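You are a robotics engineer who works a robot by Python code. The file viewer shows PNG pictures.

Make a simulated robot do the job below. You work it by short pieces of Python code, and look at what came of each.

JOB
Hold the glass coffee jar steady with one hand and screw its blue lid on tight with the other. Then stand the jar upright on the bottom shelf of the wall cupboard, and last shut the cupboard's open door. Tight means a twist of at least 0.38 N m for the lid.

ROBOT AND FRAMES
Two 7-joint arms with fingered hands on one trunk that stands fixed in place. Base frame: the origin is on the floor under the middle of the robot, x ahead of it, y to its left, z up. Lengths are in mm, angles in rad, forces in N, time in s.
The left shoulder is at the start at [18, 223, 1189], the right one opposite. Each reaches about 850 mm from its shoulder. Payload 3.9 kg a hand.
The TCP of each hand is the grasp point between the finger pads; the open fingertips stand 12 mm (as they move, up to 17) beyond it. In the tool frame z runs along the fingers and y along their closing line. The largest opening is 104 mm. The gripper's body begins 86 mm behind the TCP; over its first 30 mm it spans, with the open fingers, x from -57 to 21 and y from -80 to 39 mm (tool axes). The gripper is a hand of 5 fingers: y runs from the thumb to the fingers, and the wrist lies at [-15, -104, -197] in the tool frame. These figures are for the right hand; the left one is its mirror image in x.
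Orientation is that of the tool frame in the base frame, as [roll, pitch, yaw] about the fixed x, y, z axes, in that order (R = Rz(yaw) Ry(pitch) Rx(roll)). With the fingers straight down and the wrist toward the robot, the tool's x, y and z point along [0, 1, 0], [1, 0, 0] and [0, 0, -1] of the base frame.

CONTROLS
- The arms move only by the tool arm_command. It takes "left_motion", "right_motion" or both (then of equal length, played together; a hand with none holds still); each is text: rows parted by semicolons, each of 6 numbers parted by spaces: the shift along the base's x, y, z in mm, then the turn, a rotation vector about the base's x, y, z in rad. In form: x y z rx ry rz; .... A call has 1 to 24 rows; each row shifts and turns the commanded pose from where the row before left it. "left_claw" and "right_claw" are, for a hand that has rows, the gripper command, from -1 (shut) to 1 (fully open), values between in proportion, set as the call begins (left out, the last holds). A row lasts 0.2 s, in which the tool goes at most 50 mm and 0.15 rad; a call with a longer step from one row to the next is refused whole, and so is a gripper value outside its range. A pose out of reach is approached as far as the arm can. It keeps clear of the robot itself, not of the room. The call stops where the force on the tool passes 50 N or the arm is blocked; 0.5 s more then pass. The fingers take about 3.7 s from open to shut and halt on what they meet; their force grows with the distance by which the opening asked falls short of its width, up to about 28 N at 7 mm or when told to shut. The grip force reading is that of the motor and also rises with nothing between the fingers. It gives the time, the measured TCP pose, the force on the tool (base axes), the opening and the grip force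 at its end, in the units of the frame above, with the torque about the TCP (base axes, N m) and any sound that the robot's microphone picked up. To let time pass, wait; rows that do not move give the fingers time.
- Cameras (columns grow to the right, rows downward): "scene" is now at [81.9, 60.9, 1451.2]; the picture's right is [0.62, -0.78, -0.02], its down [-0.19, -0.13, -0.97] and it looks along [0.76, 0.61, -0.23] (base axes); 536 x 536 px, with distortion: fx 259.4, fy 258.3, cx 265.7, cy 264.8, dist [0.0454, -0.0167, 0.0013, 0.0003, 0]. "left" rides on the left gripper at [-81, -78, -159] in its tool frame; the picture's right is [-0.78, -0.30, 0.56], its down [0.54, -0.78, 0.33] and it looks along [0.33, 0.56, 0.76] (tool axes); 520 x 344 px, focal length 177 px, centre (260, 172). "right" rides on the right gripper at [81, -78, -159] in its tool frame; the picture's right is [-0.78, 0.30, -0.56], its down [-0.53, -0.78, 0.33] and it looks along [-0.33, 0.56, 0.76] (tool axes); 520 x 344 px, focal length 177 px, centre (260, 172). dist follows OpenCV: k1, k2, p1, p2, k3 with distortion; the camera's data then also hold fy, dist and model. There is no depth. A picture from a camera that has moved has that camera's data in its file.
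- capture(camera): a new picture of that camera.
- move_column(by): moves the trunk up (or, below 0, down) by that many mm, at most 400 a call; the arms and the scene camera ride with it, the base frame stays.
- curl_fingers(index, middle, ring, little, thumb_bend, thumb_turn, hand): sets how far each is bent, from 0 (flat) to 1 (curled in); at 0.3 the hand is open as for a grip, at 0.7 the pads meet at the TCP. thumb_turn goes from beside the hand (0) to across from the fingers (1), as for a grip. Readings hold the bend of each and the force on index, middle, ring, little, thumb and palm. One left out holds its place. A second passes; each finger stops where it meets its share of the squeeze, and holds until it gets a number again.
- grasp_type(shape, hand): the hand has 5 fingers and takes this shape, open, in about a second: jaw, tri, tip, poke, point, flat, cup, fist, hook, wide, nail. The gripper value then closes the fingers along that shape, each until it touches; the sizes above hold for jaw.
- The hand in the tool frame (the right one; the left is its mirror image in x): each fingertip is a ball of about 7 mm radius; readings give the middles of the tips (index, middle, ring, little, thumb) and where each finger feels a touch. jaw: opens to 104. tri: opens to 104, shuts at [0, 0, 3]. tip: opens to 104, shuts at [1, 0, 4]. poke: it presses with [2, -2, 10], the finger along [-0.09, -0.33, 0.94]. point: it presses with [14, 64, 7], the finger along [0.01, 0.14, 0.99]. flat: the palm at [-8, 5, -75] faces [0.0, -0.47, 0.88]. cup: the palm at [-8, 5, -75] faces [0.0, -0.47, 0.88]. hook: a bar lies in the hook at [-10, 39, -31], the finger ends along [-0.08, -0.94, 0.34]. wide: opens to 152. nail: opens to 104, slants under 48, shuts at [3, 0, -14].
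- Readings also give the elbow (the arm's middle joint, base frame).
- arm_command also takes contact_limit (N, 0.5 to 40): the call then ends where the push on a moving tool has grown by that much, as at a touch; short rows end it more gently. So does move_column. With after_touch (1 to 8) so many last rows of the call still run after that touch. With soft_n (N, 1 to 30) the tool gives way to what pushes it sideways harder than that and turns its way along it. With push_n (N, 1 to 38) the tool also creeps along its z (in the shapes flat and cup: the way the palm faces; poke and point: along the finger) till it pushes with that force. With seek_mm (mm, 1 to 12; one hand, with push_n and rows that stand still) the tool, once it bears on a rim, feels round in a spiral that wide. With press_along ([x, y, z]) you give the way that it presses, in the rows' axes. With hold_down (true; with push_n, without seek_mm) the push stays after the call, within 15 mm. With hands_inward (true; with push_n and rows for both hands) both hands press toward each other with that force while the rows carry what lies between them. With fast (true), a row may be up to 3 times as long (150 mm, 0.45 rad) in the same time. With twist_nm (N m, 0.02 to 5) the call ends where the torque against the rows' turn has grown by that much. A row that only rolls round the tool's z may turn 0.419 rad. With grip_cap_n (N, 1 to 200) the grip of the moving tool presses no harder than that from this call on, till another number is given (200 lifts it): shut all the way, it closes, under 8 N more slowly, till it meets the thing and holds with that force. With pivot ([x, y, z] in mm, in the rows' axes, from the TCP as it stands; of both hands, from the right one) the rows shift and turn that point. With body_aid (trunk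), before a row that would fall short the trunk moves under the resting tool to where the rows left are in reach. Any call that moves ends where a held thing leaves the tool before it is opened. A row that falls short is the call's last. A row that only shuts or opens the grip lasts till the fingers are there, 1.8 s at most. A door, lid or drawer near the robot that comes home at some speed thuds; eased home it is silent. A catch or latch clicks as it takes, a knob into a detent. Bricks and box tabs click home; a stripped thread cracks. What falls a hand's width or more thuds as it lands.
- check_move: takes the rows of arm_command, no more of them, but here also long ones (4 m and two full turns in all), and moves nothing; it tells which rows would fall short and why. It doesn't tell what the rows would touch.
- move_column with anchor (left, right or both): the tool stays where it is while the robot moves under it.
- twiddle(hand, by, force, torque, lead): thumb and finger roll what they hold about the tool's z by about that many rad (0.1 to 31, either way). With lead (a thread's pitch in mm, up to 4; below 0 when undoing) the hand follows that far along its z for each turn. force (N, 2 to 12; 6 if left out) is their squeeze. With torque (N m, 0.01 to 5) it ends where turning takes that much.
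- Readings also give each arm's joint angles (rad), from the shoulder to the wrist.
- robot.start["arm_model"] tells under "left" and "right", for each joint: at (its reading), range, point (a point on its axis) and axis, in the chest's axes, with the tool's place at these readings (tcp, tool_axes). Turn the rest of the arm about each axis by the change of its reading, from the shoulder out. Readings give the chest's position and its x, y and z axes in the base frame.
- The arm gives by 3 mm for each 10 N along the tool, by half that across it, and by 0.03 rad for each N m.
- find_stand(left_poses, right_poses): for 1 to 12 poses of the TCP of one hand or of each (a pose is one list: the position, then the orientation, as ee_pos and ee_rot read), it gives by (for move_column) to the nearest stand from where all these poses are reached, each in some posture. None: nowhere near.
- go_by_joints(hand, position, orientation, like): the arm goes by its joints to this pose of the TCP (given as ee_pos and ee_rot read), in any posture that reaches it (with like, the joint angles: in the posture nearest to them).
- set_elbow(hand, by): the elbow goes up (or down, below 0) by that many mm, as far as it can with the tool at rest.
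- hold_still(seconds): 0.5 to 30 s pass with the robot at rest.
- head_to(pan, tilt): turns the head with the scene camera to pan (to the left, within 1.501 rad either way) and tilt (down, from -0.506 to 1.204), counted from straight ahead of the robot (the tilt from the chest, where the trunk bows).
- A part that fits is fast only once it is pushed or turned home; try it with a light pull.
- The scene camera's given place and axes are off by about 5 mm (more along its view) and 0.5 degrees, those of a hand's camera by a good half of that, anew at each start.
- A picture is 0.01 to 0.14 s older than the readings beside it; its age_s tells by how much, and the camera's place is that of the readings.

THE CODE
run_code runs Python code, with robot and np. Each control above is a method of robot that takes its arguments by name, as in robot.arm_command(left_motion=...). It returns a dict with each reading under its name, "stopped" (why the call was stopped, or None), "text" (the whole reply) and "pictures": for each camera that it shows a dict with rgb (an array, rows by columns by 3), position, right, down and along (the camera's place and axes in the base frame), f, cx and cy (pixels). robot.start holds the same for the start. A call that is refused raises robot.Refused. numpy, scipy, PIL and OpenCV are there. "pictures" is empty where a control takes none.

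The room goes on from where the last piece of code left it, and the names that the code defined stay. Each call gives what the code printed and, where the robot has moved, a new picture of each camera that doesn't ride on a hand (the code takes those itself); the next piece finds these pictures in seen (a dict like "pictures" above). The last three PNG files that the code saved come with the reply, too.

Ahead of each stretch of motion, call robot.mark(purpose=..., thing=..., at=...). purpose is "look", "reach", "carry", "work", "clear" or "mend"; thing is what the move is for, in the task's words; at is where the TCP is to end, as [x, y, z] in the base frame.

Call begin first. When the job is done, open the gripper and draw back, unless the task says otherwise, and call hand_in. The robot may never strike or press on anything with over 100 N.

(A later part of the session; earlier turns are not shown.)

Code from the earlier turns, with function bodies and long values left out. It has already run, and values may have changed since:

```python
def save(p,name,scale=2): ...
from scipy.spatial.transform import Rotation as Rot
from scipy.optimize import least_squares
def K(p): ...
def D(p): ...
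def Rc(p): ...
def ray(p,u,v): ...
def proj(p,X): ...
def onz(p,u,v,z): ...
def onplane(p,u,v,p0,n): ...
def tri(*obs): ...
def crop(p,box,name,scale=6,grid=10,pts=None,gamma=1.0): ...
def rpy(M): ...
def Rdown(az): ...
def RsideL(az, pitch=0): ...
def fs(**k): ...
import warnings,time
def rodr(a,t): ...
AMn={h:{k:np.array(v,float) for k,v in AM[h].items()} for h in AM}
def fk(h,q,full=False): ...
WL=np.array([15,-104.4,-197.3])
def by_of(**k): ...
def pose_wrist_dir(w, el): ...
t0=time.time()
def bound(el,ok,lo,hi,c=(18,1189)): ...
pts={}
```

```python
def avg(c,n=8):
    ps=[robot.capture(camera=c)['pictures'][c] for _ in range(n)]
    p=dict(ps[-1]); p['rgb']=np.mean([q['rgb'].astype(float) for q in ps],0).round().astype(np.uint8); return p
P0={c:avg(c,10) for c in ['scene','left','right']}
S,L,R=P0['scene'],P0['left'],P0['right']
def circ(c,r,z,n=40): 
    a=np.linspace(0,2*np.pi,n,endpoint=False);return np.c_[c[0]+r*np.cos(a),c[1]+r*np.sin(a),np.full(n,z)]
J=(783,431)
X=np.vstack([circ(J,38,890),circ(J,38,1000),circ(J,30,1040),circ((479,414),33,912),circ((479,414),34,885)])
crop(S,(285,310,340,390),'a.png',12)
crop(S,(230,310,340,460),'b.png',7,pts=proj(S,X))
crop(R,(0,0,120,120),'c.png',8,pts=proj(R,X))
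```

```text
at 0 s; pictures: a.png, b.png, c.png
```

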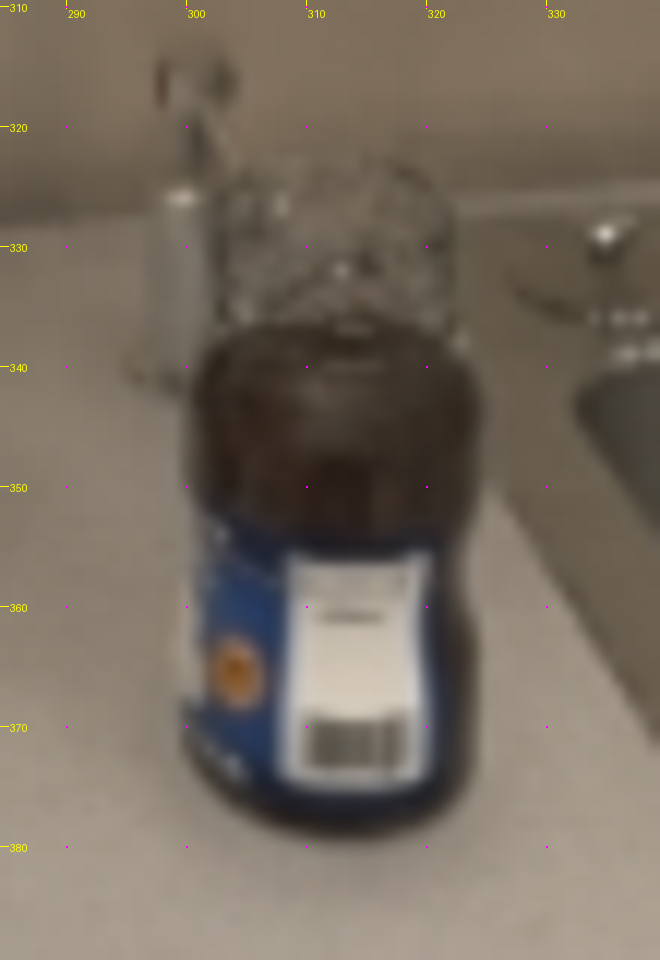

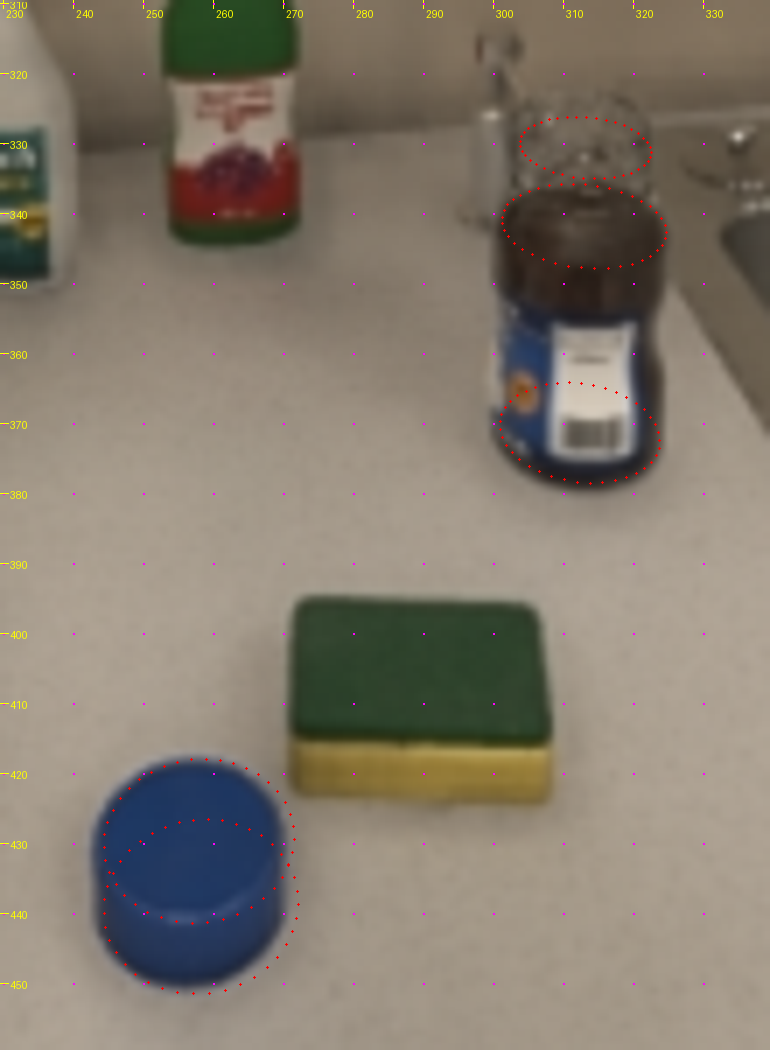

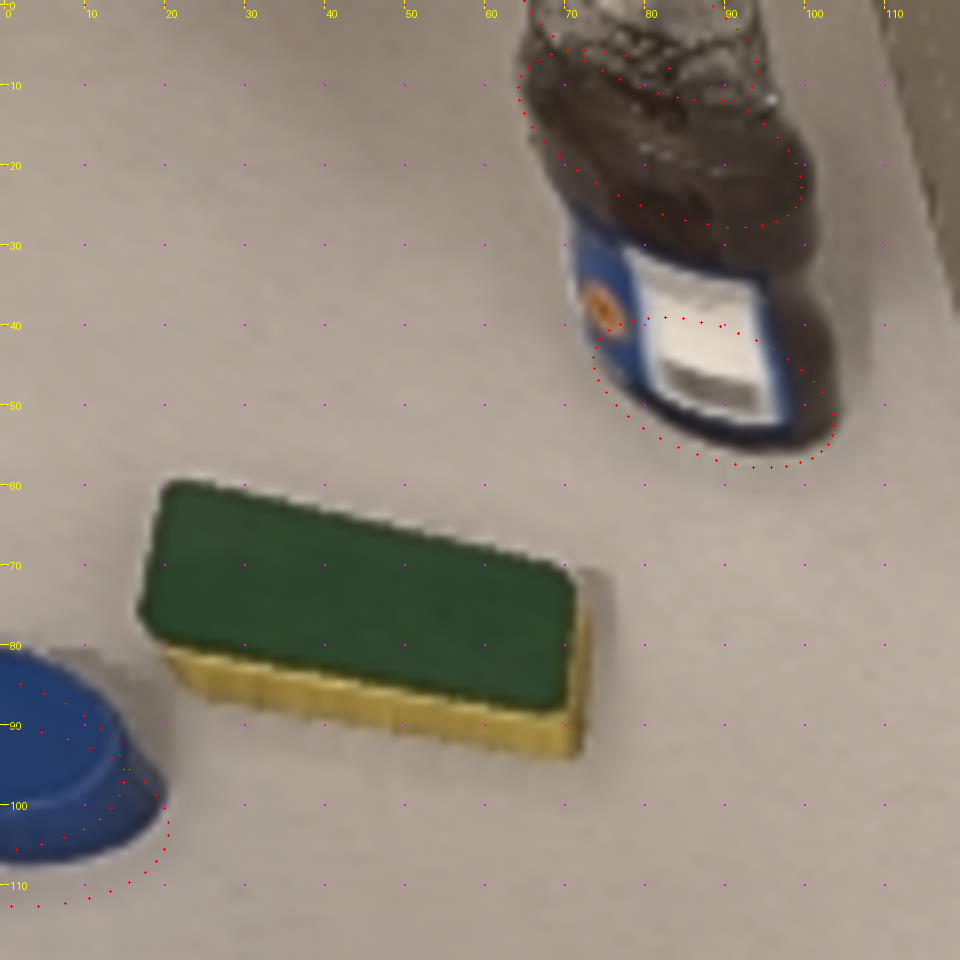

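```python
from scipy.interpolate import CubicSpline, PchipInterpolator
from scipy.spatial.transform import RotationSpline, Slerp
ST=dict(robot.start)
def upd(r):
    for k,v in r.items():
        if k not in('pictures','text'): ST[k]=v
    return r
def cur(h): return np.array(ST[h+'_ee_pos'],float),Rot.from_euler('xyz',ST[h+'_ee_rot']).as_matrix()
def chest(): return np.array(ST['chest position'],float),np.array(ST['chest axes'],float).T
def qcur(h): return np.array(ST[h+'_joint angles'],float)
def fkb(h,q,ch):
    p,M,pts,ax=fk(h,q,True);c,C=ch
    return c+C@p,C@M,c+pts@C.T,ax@C.T
def ik(h,q,p,M,ch,it=60):
    q=q.copy();lo,hi=AMn[h]['range'].T
    for _ in range(it):
        pp,MM,pts,ax=fkb(h,q,ch)
        e=np.r_[(p-pp)/300,Rot.from_matrix(M@MM.T).as_rotvec()]
        if np.linalg.norm(e)<5e-4: break
        Jm=np.vstack([np.cross(ax,pp-pts).T/300,ax.T])
        w=np.ones(7)
        for _2 in range(3):
            Jw=Jm*w; dq=w*(Jw.T@np.linalg.solve(Jw@Jw.T+2e-3*np.eye(6),e))
            bad=((q+dq<lo+.03)&(dq<0))|((q+dq>hi-.03)&(dq>0))
            if not (bad&(w>0)).any(): break
            w[bad]=0
        s=min(1,0.2/max(1e-9,np.abs(dq).max())); q=np.clip(q+s*dq,lo+.03,hi-.03)
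    pp,MM,pts,ax=fkb(h,q,ch)
    return q,np.linalg.norm(p-pp),np.linalg.norm(Rot.from_matrix(M@MM.T).as_rotvec())
def path(wps,n=None,vmax=42,wmax=0.135,ease=True):
    ps=np.array([w[0] for w in wps],float);Rs=Rot.from_matrix([w[1] for w in wps])
    seg=[max(np.linalg.norm(ps[i+1]-ps[i])/vmax,(Rs[i+1]*Rs[i].inv()).magnitude()/wmax,1e-3) for i in range(len(ps)-1)]
    T=np.r_[0,np.cumsum(seg)]
    fp=PchipInterpolator(T,ps) if len(ps)>2 else (lambda t: ps[0]+np.outer(np.atleast_1d(t)/T[-1],ps[1]-ps[0]))
    fr=Slerp(T,Rs)
    tt=np.linspace(0,T[-1],400);pp=fp(tt);rr=fr(tt)
    c=np.r_[0,np.cumsum(np.maximum(np.linalg.norm(np.diff(pp,axis=0),axis=1)/vmax,(rr[1:]*rr[:-1].inv()).magnitude()/wmax)+1e-9)]
    if n is None: n=int(np.ceil(c[-1]+(1.6 if ease else 0)))
    v=np.ones(n)
    if ease and n>=4: v[0]=v[-1]=0.4;v[1]=v[-2]=0.8
    s=np.r_[0,np.cumsum(v)]/v.sum()*c[-1]; t=np.clip(np.interp(s,c,tt),0,T[-1])
    return list(zip(fp(t),fr(t).as_matrix()))
def rows(ps):
    out=[]
    for (a,A),(b,B) in zip(ps[:-1],ps[1:]):
        out.append(' '.join(['%.2f'%x for x in b-a]+['%.5f'%x for x in Rot.from_matrix(B@A.T).as_rotvec()]))
    return '; '.join(out)
NV=np.array([0.702,0.712,0]);NV/=np.linalg.norm(NV);TV=np.array([NV[1],-NV[0],0]);ZV=np.array([0,0,1.])
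def ntz(n,t,z): return n*NV+t*TV+z*ZV
def tontz(p): return np.array([p@NV,p@TV,p[2]]).round(1)
def box(lo,hi,B=None):
    B=np.array([NV,TV,ZV]) if B is None else B;lo=np.array(lo,float);hi=np.array(hi,float)
    def f(X):
        Y=X@B.T;d=np.maximum(lo-Y,Y-hi);return np.linalg.norm(np.maximum(d,0),axis=1)+np.minimum(d.max(1),0)
    return f
def cyl(c,r,z0,z1):
    def f(X):
        d=np.c_[np.hypot(X[:,0]-c[0],X[:,1]-c[1])-r,np.maximum(z0-X[:,2],X[:,2]-z1)];return np.linalg.norm(np.maximum(d,0),axis=1)+np.minimum(d.max(1),0)
    return f
def doorbox(hg,edge,th=18,z0=1448):
    hg=np.r_[hg[:2],0];u=np.r_[edge[:2],0]-hg;Ln=np.linalg.norm(u);u/=Ln;w=np.cross(ZV,u)
    return box([hg@u,hg@w,z0],[hg@u+Ln,hg@w+th,2150],np.array([u,w,ZV]))
OB=dict(counter=box([532,-1500,0],[1200,2000,887]),door=doorbox(np.array([688,566.]),np.array([416,189.])),cup=box([860,-850,1440],[1200,110,2150]),
        jar=cyl((783,431),41,885,1052),lid=cyl((479,416),34,885,915),sponge=cyl((593,395),57,885,917),green=cyl((841,693),45,885,1130),spray=cyl((723,786),55,885,1180),soap=cyl((940,574),20,885,1010),scale=box([620,-330,885],[880,-130,905]))
def handpts(h,p,M):
    sg=-1 if h=='left' else 1
    a=np.array([[6,59,3,9],[-11,59,4,9],[-28,60,0,9],[-43,57,-19,9],[0,-60,2,9],[6,63,-25,11],[-28,63,-28,11],[-46,55,-45,11],[8,45,-62,15],[-18,45,-62,15],[-43,35,-70,15],[0,-55,-40,13],[0,-45,-80,18],[-5,0,-100,29],[-30,0,-100,28],[-15,-40,-115,38],[-15,-68,-150,42],[-15,-104,-197,55],[81,-78,-165,27]],float)
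    a[:,0]*=sg;return p+a[:,:3]@M.T,a[:,3]
def sim(h,ps,q=None,ch=None,skip=(),extra=None,every=1):
    q=qcur(h) if q is None else q;ch=chest() if ch is None else ch
    for i,(p,M) in enumerate(ps):
        q,ep,er=ik(h,q,p,M,ch);_,_,pts,_=fkb(h,q,ch)
        X,r=handpts(h,p,M)
        if extra is not None: X=np.vstack([X,p+extra[:,:3]@M.T]);r=np.r_[r,extra[:,3]]
        A=np.vstack([np.linspace(pts[1],pts[3],6),np.linspace(pts[3],pts[5],7)]);ra=np.r_[np.full(6,58),np.linspace(55,42,7)]
        dh={k:(f(X)-r).min() for k,f in OB.items() if k not in skip};da={k:(f(A)-ra).min() for k,f in OB.items()}
        kh=min(dh,key=dh.get);ka=min(da,key=da.get)
        if i%every==0 or i==len(ps)-1: print(i,p.round(),q.round(2),'err %.0f %.2f'%(ep,er),'elb',pts[3].round(),'r %.0f'%np.linalg.norm(pts[5]-pts[1]),'hand',kh,round(dh[kh]),'arm',ka,round(da[ka]))
    return q
def chest_by(by):
    b=[-300,-200,-100,0,87];sx=np.interp(by,b,[153,98,51,18,0]);sz=np.interp(by,b,[830,955,1077,1189,1270]);th=np.interp(by,b,[.5,.33,.17,.03,-.05])
    C=Rot.from_euler('y',th).as_matrix();return np.array([sx,1,sz])-C@np.array([39.7,0,0.7]),C
np.set_printoptions(linewidth=200,suppress=True)
MG=RsideL(np.radians(-12),np.radians(10))
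G=np.array([783,431,972.])+MG[:,2]*18
pre=G-135*MG[:,2]
p0,M0=cur('left')
mid=Slerp([0,1],Rot.from_matrix([M0,MG]))
ps=path([(p0,M0),(np.array([375,270,1270.]),mid(0.3).as_matrix()),(np.array([500,390,1150.]),mid(0.7).as_matrix()),(pre+[0,0,100],MG)])
q=sim('left',ps);print(len(ps))
print(robot.check_move(left_motion=rows(ps))['text'])
q=sim('left',path([(pre,MG),(G,MG)]),q,chest_by(-100),skip=['jar'])
```

```text
0 [ 369.  224. 1387.] [ 2.53  0.79 -1.44  1.61  1.79 -1.89  0.87] err 0 0.00 elb [ 163.  444. 1385.] r 466 hand door 3 arm door 118
1 [ 369.  227. 1375.] [ 2.52  0.84 -1.44  1.69  1.78 -1.85  0.93] err 0 0.00 elb [ 159.  455. 1375.] r 450 hand door 10 arm door 125
2 [ 369.  234. 1351.] [ 2.49  0.94 -1.44  1.82  1.74 -1.78  1.05] err 0 0.00 elb [ 148.  477. 1353.] r 418 hand door 31 arm door 140
3 [ 371.  244. 1322.] [ 2.46  1.06 -1.45  1.98  1.68 -1.7   1.19] err 0 0.00 elb [ 133.  500. 1325.] r 380 hand door 60 arm door 158
4 [ 373.  257. 1295.] [ 2.43  1.18 -1.46  2.12  1.61 -1.63  1.31] err 0 0.00 elb [ 114.  519. 1296.] r 343 hand door 90 arm door 175
5 [ 375.  270. 1269.] [ 2.39  1.3  -1.48  2.24  1.51 -1.55  1.43] err 0 0.00 elb [  93.  534. 1266.] r 311 hand door 120 arm door 193
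6 [ 384.  288. 1245.] [ 2.34  1.42 -1.51  2.33  1.39 -1.46  1.53] err 0 0.00 elb [  70.  545. 1237.] r 286 hand door 129 arm door 211
7 [ 402.  310. 1221.] [ 2.26  1.52 -1.57  2.38  1.23 -1.34  1.61] err 0 0.00 elb [  47.  550. 1211.] r 273 hand door 140 arm door 228
8 [ 426.  334. 1199.] [ 2.18  1.59 -1.65  2.37  1.05 -1.2   1.73] err 0 0.00 elb [  30.  552. 1194.] r 274 hand door 154 arm door 243
9 [ 454.  358. 1178.] [ 2.1   1.62 -1.73  2.33  0.86 -1.07  1.88] err 0 0.00 elb [  23.  552. 1187.] r 285 hand door 167 arm door 257
10 [ 483.  379. 1160.] [ 2.04  1.61 -1.81  2.27  0.65 -0.96  2.09] err 0 0.00 elb [  28.  552. 1187.] r 303 hand door 180 arm counter 265
11 [ 514.  398. 1143.] [ 1.98  1.56 -1.89  2.19  0.44 -0.9   2.36] err 0 0.00 elb [  44.  551. 1192.] r 326 hand door 192 arm counter 265
12 [ 548.  415. 1127.] [ 1.91  1.47 -1.94  2.07  0.25 -0.88  2.64] err 0 0.00 elb [  71.  548. 1198.] r 356 hand jar 177 arm lid 245
13 [ 585.  429. 1114.] [ 1.84  1.36 -1.96  1.94  0.12 -0.88  2.89] err 0 0.00 elb [ 105.  541. 1202.] r 390 hand jar 145 arm lid 209
14 [ 623.  442. 1103.] [ 1.44  1.26 -1.55  1.78  0.04 -0.9   2.95] err 0 0.00 elb [ 137.  530. 1170.] r 427 hand jar 115 arm lid 179
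15 [ 654.  451. 1096.] [ 1.22  1.15 -1.28  1.64 -0.01 -0.9   2.95] err 0 0.00 elb [ 162.  515. 1137.] r 459 hand jar 92 arm lid 161
16 [ 670.  455. 1092.] [ 1.15  1.09 -1.19  1.57 -0.04 -0.89  2.95] err 0 0.00 elb [ 174.  505. 1122.] r 475 hand jar 82 arm lid 155
17
every row is in reach
left fingertips at the last pose, as now bent (base frame): [[687.0, 511.0, 1098.0], [685.0, 512.0, 1081.0], [678.0, 514.0, 1065.0], [657.0, 516.0, 1054.0], [660.0, 397.0, 1093.0]]
0 [670. 455. 992.] [ 1.23  1.18 -1.12  1.71 -0.02 -0.94  2.93] err 0 0.00 elb [ 180.  519. 1015.] r 444 hand sponge 41 arm lid 55
1 [686. 452. 990.] [ 1.25  1.13 -1.12  1.65 -0.02 -0.93  2.92] err 0 0.00 elb [ 193.  512. 1010.] r 457 hand sponge 36 arm lid 52
2 [716. 445. 984.] [ 1.27  1.03 -1.13  1.52 -0.04 -0.89  2.9 ] err 0 0.00 elb [ 220.  495. 1002.] r 484 hand sponge 30 arm lid 44
3 [754. 437. 977.] [ 1.31  0.9  -1.14  1.34 -0.06 -0.84  2.88] err 0 0.00 elb [252. 470. 994.] r 519 hand sponge 25 arm lid 35
4 [785. 431. 972.] [ 1.35  0.8  -1.14  1.18 -0.08 -0.77  2.87] err 0 0.00 elb [277. 445. 992.] r 547 hand sponge 19 arm lid 30
5 [800. 427. 969.] [ 1.36  0.74 -1.15  1.08 -0.1  -0.74  2.87] err 0 0.00 elb [290. 431. 991.] r 561 hand sponge 16 arm lid 27
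at 0 s; pictures: scene
```

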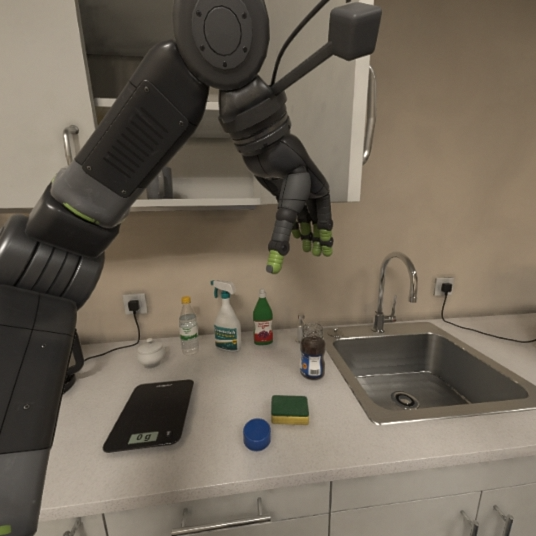

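```python
ch=chest_by(-100)
W=np.array([585,262,0.])
print(tontz(W))
M2=RsideL(np.radians(-35),np.radians(10))
G2=W+[0,0,972]+M2[:,2]*18
print('carry');q1=sim('left',path([(G,MG),((G+G2)/2+[0,0,55],RsideL(np.radians(-23),np.radians(10))),(G2,M2)]),q,ch,skip=['jar'],every=3)
print('to lid');Ml=Rdown(0.2)
q2=sim('left',path([(G2,M2),(G2-100*M2[:,2]+[0,0,20],M2),(np.array([479,416,1020.]),Ml),(np.array([479,416,903.]),Ml)]),q1,ch,skip=['jar','lid'],every=3)
print('to jar');q3=sim('left',path([(np.array([479,416,903.]),Ml),(np.array([490,400,1080.]),Rdown(0.5)),(W+[0,0,1090],Rdown(1.0)),(W+[0,0,1045],Rdown(1.0))]),q2,ch,skip=['jar','lid'],every=3)
print('screw');q4=sim('left',path([(W+[0,0,1045],Rdown(1.0)),(W+[0,0,1045],Rdown(-0.4)),(W+[0,0,1045],Rdown(-1.8))]),q3,ch,skip=['jar','lid'],every=2)
def RsideR(az,pitch=0):
    z=np.array([np.cos(az)*np.cos(pitch),np.sin(az)*np.cos(pitch),-np.sin(pitch)]);y=-np.array([-np.sin(az),np.cos(az),0]);return np.column_stack([np.cross(y,z),y,z])
MR=RsideR(np.radians(80),np.radians(6));GR=W+[0,0,960]+MR[:,2]*20
pr,Mr0=cur('right')
print('right');qr=sim('right',path([(pr,Mr0),(GR-190*MR[:,2]+[0,0,100],MR)]),every=2)
qr=sim('right',path([(GR-190*MR[:,2],MR),(GR,MR)]),qr,ch,every=2)
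```

```text
[597.3 232.6   0. ]
carry
0 [800. 427. 969.] [ 1.36  0.74 -1.15  1.08 -0.1  -0.74  2.87] err 0 0.00 elb [290. 431. 991.] r 561 hand sponge 16 arm lid 27
3 [ 744.  378. 1013.] [ 1.36  0.92 -1.14  1.5   0.03 -0.89  2.79] err 0 0.00 elb [ 253.  473. 1006.] r 489 hand sponge 56 arm counter 63
6 [ 656.  301. 1013.] [ 1.28  1.08 -1.14  1.93  0.04 -0.98  2.83] err 0 0.00 elb [ 208.  504. 1009.] r 393 hand sponge 48 arm counter 67
9 [600. 252. 969.] [ 1.15  1.13 -1.18  2.12 -0.13 -0.99  2.95] err 0 0.00 elb [185. 512. 996.] r 344 hand sponge 7 arm counter 57
to lid
0 [600. 252. 969.] [ 1.15  1.13 -1.18  2.12 -0.13 -0.99  2.95] err 0 0.00 elb [185. 512. 996.] r 344 hand sponge 7 arm counter 57
3 [ 530.  297. 1001.] [ 0.83  1.42 -0.83  2.34 -0.05 -0.93  2.97] err 0 0.00 elb [ 101.  545. 1035.] r 282 hand sponge 37 arm counter 106
6 [ 502.  344. 1012.] [ 0.83  1.73 -0.73  2.3   0.41 -0.6   2.55] err 0 0.00 elb [  39.  549. 1117.] r 294 hand sponge 65 arm counter 155
9 [ 489.  379. 1017.] [ 0.47  2.02 -0.39  2.16  1.09 -0.38  1.83] err 0 0.00 elb [  29.  522. 1212.] r 333 hand sponge 82 arm counter 207
12 [ 482.  405. 1019.] [ 0.26  2.27 -0.26  2.02  1.81 -0.39  0.99] err 0 0.00 elb [  51.  478. 1285.] r 370 hand sponge 93 arm lid 250
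15 [ 479.  416. 1020.] [ 0.12  2.33 -0.06  1.91  1.89 -0.66  0.69] err 0 0.00 elb [  83.  462. 1300.] r 396 hand sponge 92 arm door 246
18 [479. 416. 919.] [-0.11  2.4  -0.17  2.    1.49 -0.37  1.07] err 0 0.00 elb [ 136.  448. 1301.] r 375 hand sponge -5 arm lid 172
19 [479. 416. 903.] [-0.15  2.38 -0.17  2.    1.37 -0.35  1.18] err 0 0.00 elb [ 145.  451. 1295.] r 373 hand sponge -5 arm lid 157
to jar
0 [479. 416. 903.] [-0.15  2.38 -0.17  2.    1.37 -0.35  1.18] err 0 0.00 elb [ 145.  451. 1295.] r 373 hand sponge -5 arm lid 157
3 [481. 414. 992.] [ 0.02  2.48 -0.13  1.96  1.83 -0.52  0.89] err 0 0.00 elb [ 109.  426. 1329.] r 385 hand sponge 63 arm lid 241
6 [ 500.  386. 1083.] [ 0.    2.53  0.17  1.8   1.9  -0.95  1.12] err 0 0.00 elb [ 115.  410. 1340.] r 424 hand door 140 arm door 153
9 [ 568.  286. 1089.] [-0.56  2.53  0.95  1.52  1.58 -1.55  1.56] err 0 0.00 elb [ 246.  397. 1276.] r 485 hand door 109 arm door 119
12 [ 585.  262. 1045.] [-1.05  2.53  1.56  1.47  1.18 -1.93  1.68] err 0 0.00 elb [ 313.  396. 1172.] r 495 hand sponge 117 arm door 174
screw
0 [ 585.  262. 1045.] [-1.05  2.53  1.56  1.47  1.18 -1.93  1.68] err 0 0.00 elb [ 313.  396. 1172.] r 495 hand sponge 117 arm door 174
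2 [ 585.  262. 1045.] [-1.05  2.48  1.57  1.53  1.17 -1.85  1.56] err 0 0.00 elb [ 305.  410. 1169.] r 483 hand sponge 118 arm door 170
4 [ 585.  262. 1045.] [-1.06  2.4   1.6   1.6   1.19 -1.71  1.34] err 0 0.00 elb [ 290.  431. 1163.] r 469 hand sponge 121 arm door 165
6 [ 585.  262. 1045.] [-1.08  2.32  1.63  1.63  1.23 -1.57  1.09] err 0 0.00 elb [ 277.  449. 1154.] r 461 hand sponge 125 arm door 164
8 [ 585.  262. 1045.] [-1.1   2.27  1.67  1.63  1.31 -1.44  0.81] err 0 0.00 elb [ 266.  462. 1145.] r 462 hand sponge 131 arm door 164
10 [ 585.  262. 1045.] [-1.12  2.23  1.69  1.59  1.45 -1.33  0.5 ] err 0 0.00 elb [ 258.  470. 1140.] r 471 hand sponge 139 arm door 164
12 [ 585.  262. 1045.] [-1.12  2.22  1.67  1.51  1.63 -1.27  0.16] err 0 0.00 elb [ 256.  472. 1139.] r 487 hand sponge 133 arm door 164
14 [ 585.  262. 1045.] [-1.11  2.24  1.66  1.4   1.83 -1.27 -0.2 ] err 0 0.00 elb [ 261.  468. 1141.] r 509 hand sponge 127 arm door 164
16 [ 585.  262. 1045.] [-1.11  2.29  1.63  1.26  2.01 -1.34 -0.55] err 0 0.00 elb [ 272.  457. 1144.] r 533 hand sponge 122 arm door 164
18 [ 585.  262. 1045.] [-1.11  2.36  1.61  1.09  2.15 -1.47 -0.87] err 0 0.00 elb [ 288.  439. 1149.] r 560 hand sponge 119 arm door 164
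20 [ 585.  262. 1045.] [-1.11  2.46  1.57  0.9   2.25 -1.64 -1.17] err 0 0.00 elb [ 307.  413. 1155.] r 585 hand sponge 118 arm door 165
22 [ 585.  262. 1045.] [-1.12  2.53  1.57  0.79  2.28 -1.78 -1.4 ] err 7 0.02 elb [ 319.  396. 1156.] r 597 hand sponge 118 arm door 169
23 [ 585.  262. 1045.] [-1.11  2.53  1.56  0.79  2.3  -1.79 -1.44] err 11 0.02 elb [ 319.  396. 1156.] r 597 hand sponge 118 arm door 169
right
0 [ 358. -136. 1386.] [ 2.56  0.61 -1.47  1.62 -1.29  1.84 -2.09] err 0 0.00 elb [ 178. -394. 1419.] r 465 hand door 250 arm door 332
2 [ 379. -112. 1353.] [ 2.47  0.66 -1.46  1.72 -1.32  1.68 -1.94] err 0 0.00 elb [ 191. -407. 1398.] r 442 hand door 241 arm door 327
4 [ 414.  -71. 1299.] [ 2.32  0.73 -1.48  1.88 -1.43  1.38 -1.7 ] err 0 0.00 elb [ 212. -426. 1359.] r 404 hand door 230 arm door 319
6 [ 448.  -30. 1245.] [ 2.14  0.77 -1.54  2.   -1.66  1.08 -1.44] err 0 0.00 elb [ 233. -434. 1318.] r 374 hand door 225 arm door 312
8 [ 483.   10. 1191.] [ 1.92  0.75 -1.59  2.05 -2.06  0.81 -1.09] err 0 0.00 elb [ 260. -429. 1269.] r 363 hand door 236 arm door 322
10 [ 518.   51. 1137.] [ 1.58  0.66 -1.52  1.98 -2.59  0.66 -0.73] err 0 0.00 elb [ 290. -408. 1184.] r 381 hand counter 240 arm door 352
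12 [ 549.   87. 1089.] [ 0.91  0.39 -0.95  1.8  -2.77  0.6  -1.11] err 0 0.00 elb [ 264. -332. 1000.] r 424 hand counter 169 arm counter 333
13 [ 556.   95. 1078.] [ 0.86  0.35 -0.93  1.74 -2.83  0.53 -1.09] err 0 0.00 elb [ 258. -319.  985.] r 436 hand counter 153 arm counter 313
0 [556.  95. 978.] [ 0.89  0.31 -0.82  1.88 -2.82  0.66 -1.21] err 0 0.00 elb [ 270. -307.  847.] r 405 hand counter 67 arm counter 269
2 [563. 137. 973.] [ 0.8   0.08 -0.69  1.78 -2.83  0.7  -1.45] err 0 0.00 elb [ 256. -234.  821.] r 428 hand counter 44 arm counter 235
4 [575. 206. 966.] [ 0.69 -0.3  -0.48  1.57 -2.83  0.7  -1.89] err 2 0.02 elb [ 221. -115.  817.] r 475 hand counter 27 arm counter 178
6 [586. 268. 959.] [ 0.85 -0.3  -0.63  1.31 -2.83  0.53 -1.73] err 9 0.06 elb [ 259. -113.  848.] r 524 hand counter 20 arm counter 126
7 [588. 282. 958.] [ 0.9  -0.3  -0.67  1.24 -2.83  0.49 -1.67] err 10 0.07 elb [ 269. -112.  857.] r 535 hand counter 19 arm counter 115
at 0 s; pictures: none, as the robot has not moved
```

```python
def ik_all(h,p,M,ch,n=72):
    c,C=ch;pc=C.T@(p-c);Mc=C.T@M
    p0_,M0_,pts0,ax0=fk(h,np.zeros(7),True);sh=pts0[1]
    w=pc+Mc@(M0_.T@(pts0[5]-p0_));d=np.linalg.norm(w-sh)
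    qq=np.linspace(0.035,2.513,400);dd=[np.linalg.norm(pts0[3]+rodr(ax0[3],a)@(pts0[5]-pts0[3])-sh) for a in qq[::20]]
    qs=qq[::20];dd=np.array(dd);k=dd.argmax()
    if d>dd[k] or d<dd[-1]: return []
    from scipy.optimize import brentq
    q4=brentq(lambda a:np.linalg.norm(pts0[3]+rodr(ax0[3],a)@(pts0[5]-pts0[3])-sh)-d,qs[k],qs[-1])
    v0=pts0[3]+rodr(ax0[3],q4)@(pts0[5]-pts0[3])-sh
    R0=Rot.align_vectors([w-sh],[v0])[0].as_matrix();sg=1 if h=='left' else -1
    lo,hi=AMn[h]['range'].T;out=[]
    wrap=lambda a:(a+np.pi)%(2*np.pi)-np.pi
    for s_ in np.linspace(0,2*np.pi,n,endpoint=False):
        Rs=rodr(w-sh,s_)@R0
        a,b,g=Rot.from_matrix(Rs).as_euler('YXZ')
        Rw=(Rs@rodr(ax0[3],q4)).T@Mc@M0_.T
        e,f,g2=Rot.from_matrix(Rw).as_euler('ZYZ')
        for (a1,b1,g1) in [(a,b,g),(a+np.pi,np.pi-b,g+np.pi)]:
            for (e1,f1,h1) in [(e,f,g2),(e+np.pi,-f,g2+np.pi)]:
                q=wrap(np.array([-a1,sg*b1,sg*g1,q4,sg*e1,-f1,sg*h1]));mg=np.minimum(q-lo,hi-q).min()
                if mg>0: out.append((mg,q,c+C@(sh+Rs@(pts0[3]-sh))))
    return out
def best(h,p,M,ch,tag=''):
    o=ik_all(h,p,M,ch)
    for sgn in (1,-1):
        oo=[x for x in o if x[1][5]*sgn>0]
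        if oo:
            b=max(oo,key=lambda x:x[0]);zs=[x[2][2] for x in oo if x[0]>0.08] or [0]
            print(tag,sgn,'mg %.2f'%b[0],b[1].round(2),b[2].round(),'elbow z',round(min(zs)),round(max(zs)))
        else: print(tag,sgn,'none')
for az in [45,60,75,90,105]:
    MR=RsideR(np.radians(az),np.radians(5));best('right',W+[0,0,960]+MR[:,2]*20,MR,ch,f'R az{az}')
for az in [1.6,1.2,0.6,0,-0.6,-1.2,-1.6]:
    best('left',W+[0,0,1045],Rdown(az),ch,f'L screw {az}')
best('left',G,MG,ch,'L jar');best('left',G2,M2,ch,'L set')
for az in [0,0.6,1.2,1.6]: best('left',np.array([479,416,903.]),Rdown(az),ch,f'L lid {az}')
```

```text
R az45 1 mg 0.04 [ 1.36 -0.36 -1.51  1.09  2.81  1.31 -0.08] [329. -88. 966.] elbow z 0 0
R az45 -1 mg 0.03 [ 1.26 -0.37 -1.39  1.09 -0.46 -1.27  2.97] [317. -85. 943.] elbow z 0 0
R az60 1 mg 0.16 [ 1.17 -0.24 -1.25  1.25  2.69  0.96 -0.35] [ 318. -126.  912.] elbow z 883 936
R az60 -1 mg 0.16 [ 1.17 -0.24 -1.25  1.25 -0.45 -0.96  2.79] [ 318. -126.  912.] elbow z 883 1099
R az75 1 none
R az75 -1 mg 0.28 [ 1.22 -0.12 -1.26  1.29 -0.26 -0.65  2.71] [ 334. -164.  920.] elbow z 858 1146
R az90 1 mg 0.29 [ 1.78 -0.1  -2.04  1.21  2.57  0.48  0.82] [ 375. -173. 1081.] elbow z 861 1145
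R az90 -1 mg 0.36 [ 1.32 -0.04 -1.33  1.21  0.02 -0.3   2.57] [ 350. -189.  946.] elbow z 861 1145
R az105 1 mg 0.36 [ 1.53 -0.04 -1.62  1.02  0.4   0.13  2.51] [ 370. -190. 1007.] elbow z 888 1119
R az105 -1 mg 0.36 [ 1.57 -0.04 -1.69  1.02 -2.41 -0.16 -0.89] [ 372. -189. 1018.] elbow z 888 1119
L screw 1.6 1 mg 0.20 [ 2.43  0.28 -2.36  1.14 -1.28  1.78 -1.03] [ 307.  299. 1269.] elbow z 1239 1277
L screw 1.6 -1 mg 0.20 [ 2.43  0.28 -2.36  1.14  1.86 -1.78  2.11] [ 307.  299. 1269.] elbow z 1239 1277
L screw 1.2 1 mg 0.32 [ 2.46  0.43 -2.25  1.37 -1.48  1.64 -1.25] [ 287.  345. 1269.] elbow z 1201 1292
L screw 1.2 -1 mg 0.32 [ 2.46  0.43 -2.25  1.37  1.66 -1.64  1.89] [ 287.  345. 1269.] elbow z 1201 1292
L screw 0.6 1 mg 0.54 [ 2.4   0.69 -2.01  1.59 -1.72  1.47 -1.72] [ 265.  418. 1232.] elbow z 1113 1291
L screw 0.6 -1 mg 0.54 [ 2.4   0.69 -2.01  1.59  1.42 -1.47  1.42] [ 265.  418. 1232.] elbow z 1113 1291
L screw 0 1 mg 0.63 [ 2.3   0.87 -1.85  1.62 -1.65  1.23 -2.37] [ 245.  462. 1193.] elbow z 1019 1288
L screw 0 -1 mg 0.71 [ 2.21  0.88 -1.71  1.62  1.44 -1.3   0.77] [ 252.  464. 1175.] elbow z 1019 1288
L screw -0.6 1 mg 0.13 [-0.52  2.4   0.69  1.45 -0.78  0.85  2.87] [ 223.  436. 1260.] elbow z 1260 1313
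L screw -0.6 -1 mg 0.79 [ 2.1   0.92 -1.59  1.45  1.79 -1.21 -0.04] [ 253.  471. 1153.] elbow z 1001 1313
L screw -1.2 1 mg 0.66 [ 2.23  0.77 -1.9   1.12 -0.77  1.32  2.24] [ 273.  439. 1187.] elbow z 1045 1283
L screw -1.2 -1 mg 0.61 [ 2.1   0.79 -1.67  1.12  2.21 -1.39 -0.84] [ 280.  443. 1162.] elbow z 1045 1283
L screw -1.6 1 mg 0.42 [ 2.23  0.59 -2.09  0.82 -0.49  1.59  1.73] [ 304.  392. 1200.] elbow z 1105 1247
L screw -1.6 -1 mg 0.37 [ 2.15  0.62 -1.88  0.82  2.5  -1.63 -1.35] [ 308.  399. 1183.] elbow z 1105 1247
L jar 1 mg 0.07 [ 1.08  0.09  0.37  1.08  2.8   0.53 -1.6 ] [320. 259. 892.] elbow z 0 0
L jar -1 mg 0.82 [ 1.05  0.43 -0.23  1.08 -0.29 -0.65  2.18] [296. 355. 902.] elbow z 887 1138
L set 1 none
L set -1 mg 0.39 [ 0.47  0.12  0.12  2.12  0.14 -1.    1.46] [166. 266. 773.] elbow z 772 1222
L lid 0 1 mg 0.51 [-0.08  2.02  0.01  1.96 -1.65  0.61 -2.49] [ 106.  519. 1209.] elbow z 910 1326
L lid 0 -1 mg 0.56 [ 0.58  1.22 -0.09  1.96  1.12 -1.4   0.4 ] [115. 530. 979.] elbow z 862 1326
L lid 0.6 1 mg 0.47 [ 1.51  1.36 -1.24  2.04 -2.18  1.49 -1.88] [ 137.  540. 1064.] elbow z 870 1302
L lid 0.6 -1 mg 0.47 [ 1.51  1.36 -1.24  2.04  0.96 -1.49  1.26] [ 137.  540. 1064.] elbow z 870 1302
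L lid 1.2 1 mg 0.46 [-0.7   2.09  0.75  1.94 -1.92  1.54 -1.13] [ 194.  501. 1179.] elbow z 1074 1283
L lid 1.2 -1 mg 0.46 [-0.7   2.09  0.75  1.94  1.22 -1.54  2.01] [ 194.  501. 1179.] elbow z 864 1283
L lid 1.6 1 mg 0.32 [-0.77  2.22  0.78  1.79 -1.74  1.69 -0.82] [ 229.  476. 1190.] elbow z 888 1255
L lid 1.6 -1 mg 0.32 [-0.77  2.22  0.78  1.79  1.41 -1.69  2.32] [ 229.  476. 1190.] elbow z 888 1255
at 0 s; pictures: none, as the robot has not moved
```

```python
def show(r,hs=('left','right')):
    upd(r);print('t',r.get('time'),'stopped',r['stopped'])
    for h in hs:
        print(h,*[f"{k}={r.get(h+'_'+k)}" for k in ['ee_pos','ee_rot','contact_force','moment','width','gripper_force','finger forces','joint angles','elbow']])
    known=('time','left_','right_','trunk','chest','head')
    for l in r['text'].split('\n'):
        if not l.startswith(known): print('  >',l)
def both(wl,wr,**k):
    n=max(len(path(wl,**k)),len(path(wr,**k)))-1;return path(wl,n,**k),path(wr,n,**k)
MG=RsideL(np.radians(-12),np.radians(10))
G=np.array([783,431,974.])+MG[:,2]*18
pre=G-150*MG[:,2]
MR=RsideR(np.radians(88),np.radians(6));GR=W+[0,0,960]+MR[:,2]*20
preR=GR-190*MR[:,2]
wl=[(p0,M0),(np.array([358,268,1270.]),mid(0.25).as_matrix()),(np.array([490,390,1150.]),mid(0.7).as_matrix()),(pre+[0,0,112],MG)]
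wr=[(pr,Mr0),(preR+[0,0,112],MR)]
pl,prr=both(wl,wr);print(len(pl)-1)
sim('left',pl[:4])
c=robot.check_move(left_motion=rows(pl),right_motion=rows(prr));print(c['text'])
if c['text'].startswith('every row'):
    robot.mark(purpose='reach',thing='glass coffee jar',at=G.round().tolist())
    r=robot.arm_command(left_motion=rows(pl),right_motion=rows(prr));show(r)
    print(pl[-1][0],prr[-1][0],ST['chest position'],ST['chest axes'],list(r['pictures']))
    P1={c:avg(c,8) for c in ['scene','left','right']}
    save(P1['scene'],'a.png');save(P1['left'],'b.png');save(P1['right'],'c.png')
```

```text
16
0 [ 369.  224. 1387.] [ 2.53  0.79 -1.44  1.61  1.79 -1.89  0.87] err 0 0.00 elb [ 163.  444. 1385.] r 466 hand door 3 arm door 118
1 [ 366.  228. 1372.] [ 2.52  0.85 -1.44  1.7   1.78 -1.85  0.94] err 0 0.00 elb [ 157.  458. 1373.] r 445 hand door 14 arm door 129
2 [ 361.  237. 1342.] [ 2.49  0.97 -1.44  1.87  1.75 -1.79  1.07] err 0 0.00 elb [ 143.  483. 1347.] r 407 hand door 43 arm door 149
3 [ 359.  250. 1308.] [ 2.46  1.11 -1.45  2.05  1.69 -1.7   1.2 ] err 0 0.00 elb [ 124.  509. 1314.] r 362 hand door 79 arm door 171
every row is in reach
left fingertips at the last pose, as now bent (base frame): [[672.0, 514.0, 1115.0], [670.0, 515.0, 1098.0], [664.0, 517.0, 1082.0], [642.0, 519.0, 1070.0], [646.0, 399.0, 1109.0]]
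right fingertips at the last pose, as now bent (base frame): [[637.0, 94.0, 1096.0], [638.0, 94.0, 1079.0], [638.0, 88.0, 1062.0], [635.0, 67.0, 1049.0], [520.0, 97.0, 1090.0]]
t 4.7 stopped None
left ee_pos=[654.1, 457.2, 1107.7] ee_rot=[-3.132, 1.397, 2.943] contact_force=[-0.6, 0.3, -0.6] moment=[-0.02, -0.01, -0.01] width=103.7 gripper_force=0.1 finger forces=[0.1, 0.0, 0.0, 0.0, 0.0, 0.0] joint angles=[1.295, 1.157, -1.356, 1.644, 0.007, -0.922, 3.002] elbow=[159.1, 510.9, 1150.5]
right ee_pos=[579.8, 93.9, 1090.1] ee_rot=[-3.124, -1.464, 1.515] contact_force=[0.7, 0.4, -0.3] moment=[-0.03, 0.02, 0.03] width=103.9 gripper_force=0.1 finger forces=[0.1, 0.2, 0.0, 0.0, 0.0, 0.0] joint angles=[1.168, 0.457, -1.243, 1.58, -2.592, 0.257, -1.002] elbow=[297.0, -350.9, 1070.8]
  > left joints allow a turn about the tool's z of: [0.873, -3.316]
  > right joints allow a turn about the tool's z of: [2.269, -1.745]
[ 655.84607102  458.02740195 1108.92155945] [ 579.09958669   93.03426988 1089.76983876] [-21.1, 1.3, 1190.1] [[0.9995, 0.0, -0.0302], [0.0, 1.0, -0.0014], [0.0302, 0.0014, 0.9995]] []
at 5 s; pictures: scene, a.png, b.png, c.png
```

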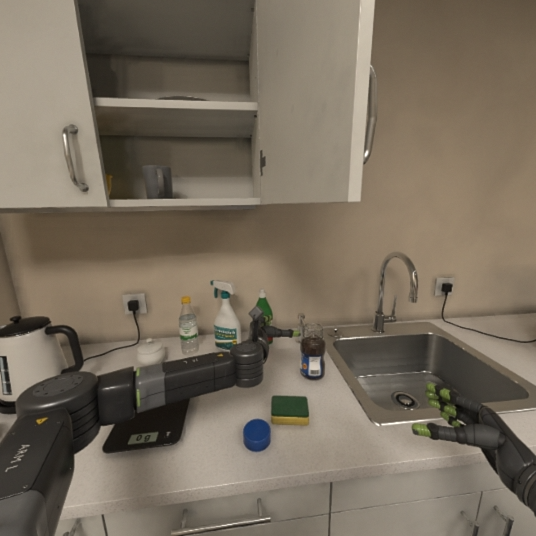

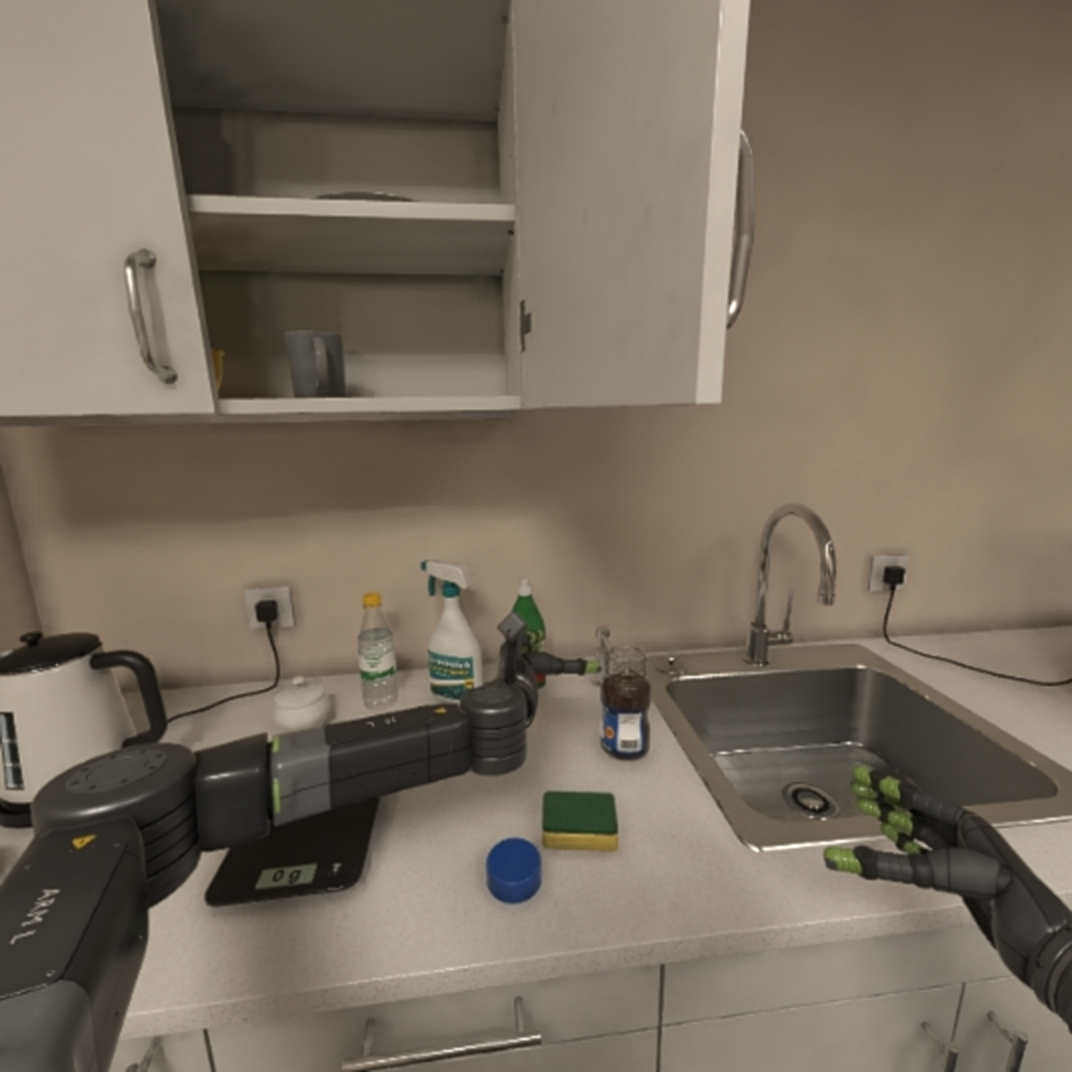

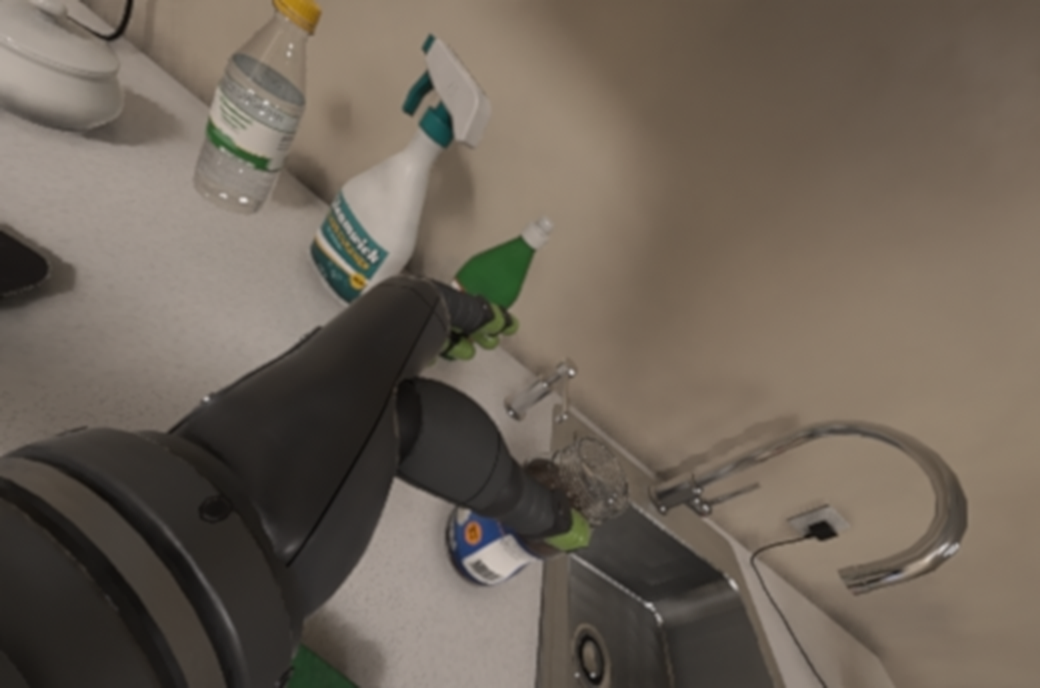

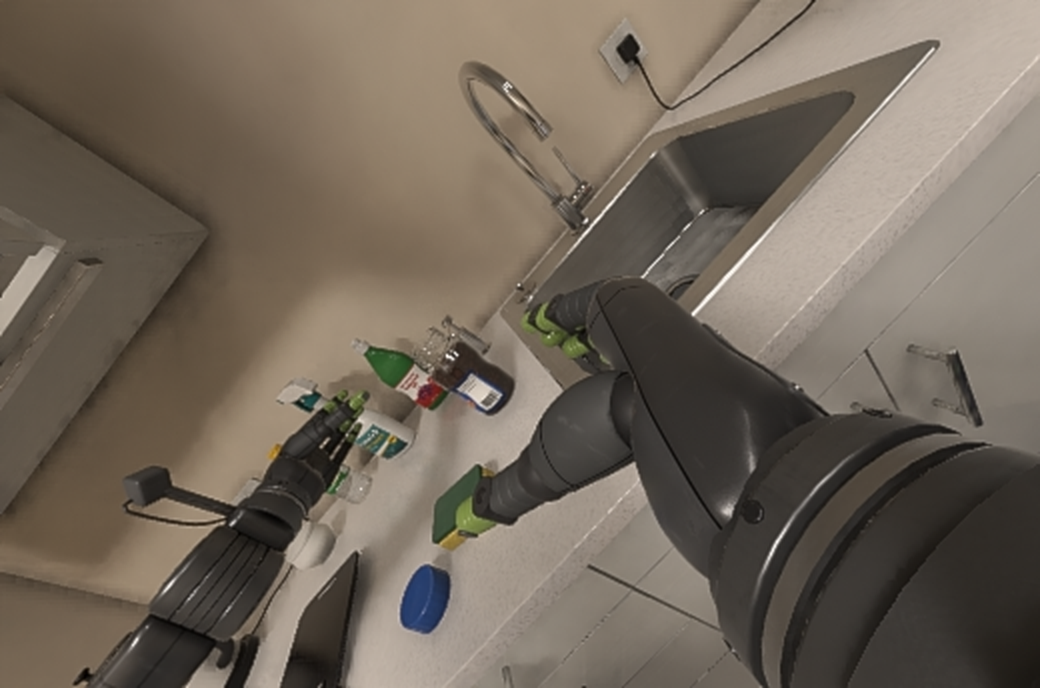

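```python
crop(P1['left'],(210,160,370,344),'a.png',6)
crop(P1['right'],(160,130,290,330),'b.png',6)
crop(P1['scene'],(250,280,460,450),'c.png',6)
```

```text
at 5 s; pictures: a.png, b.png, c.png
```

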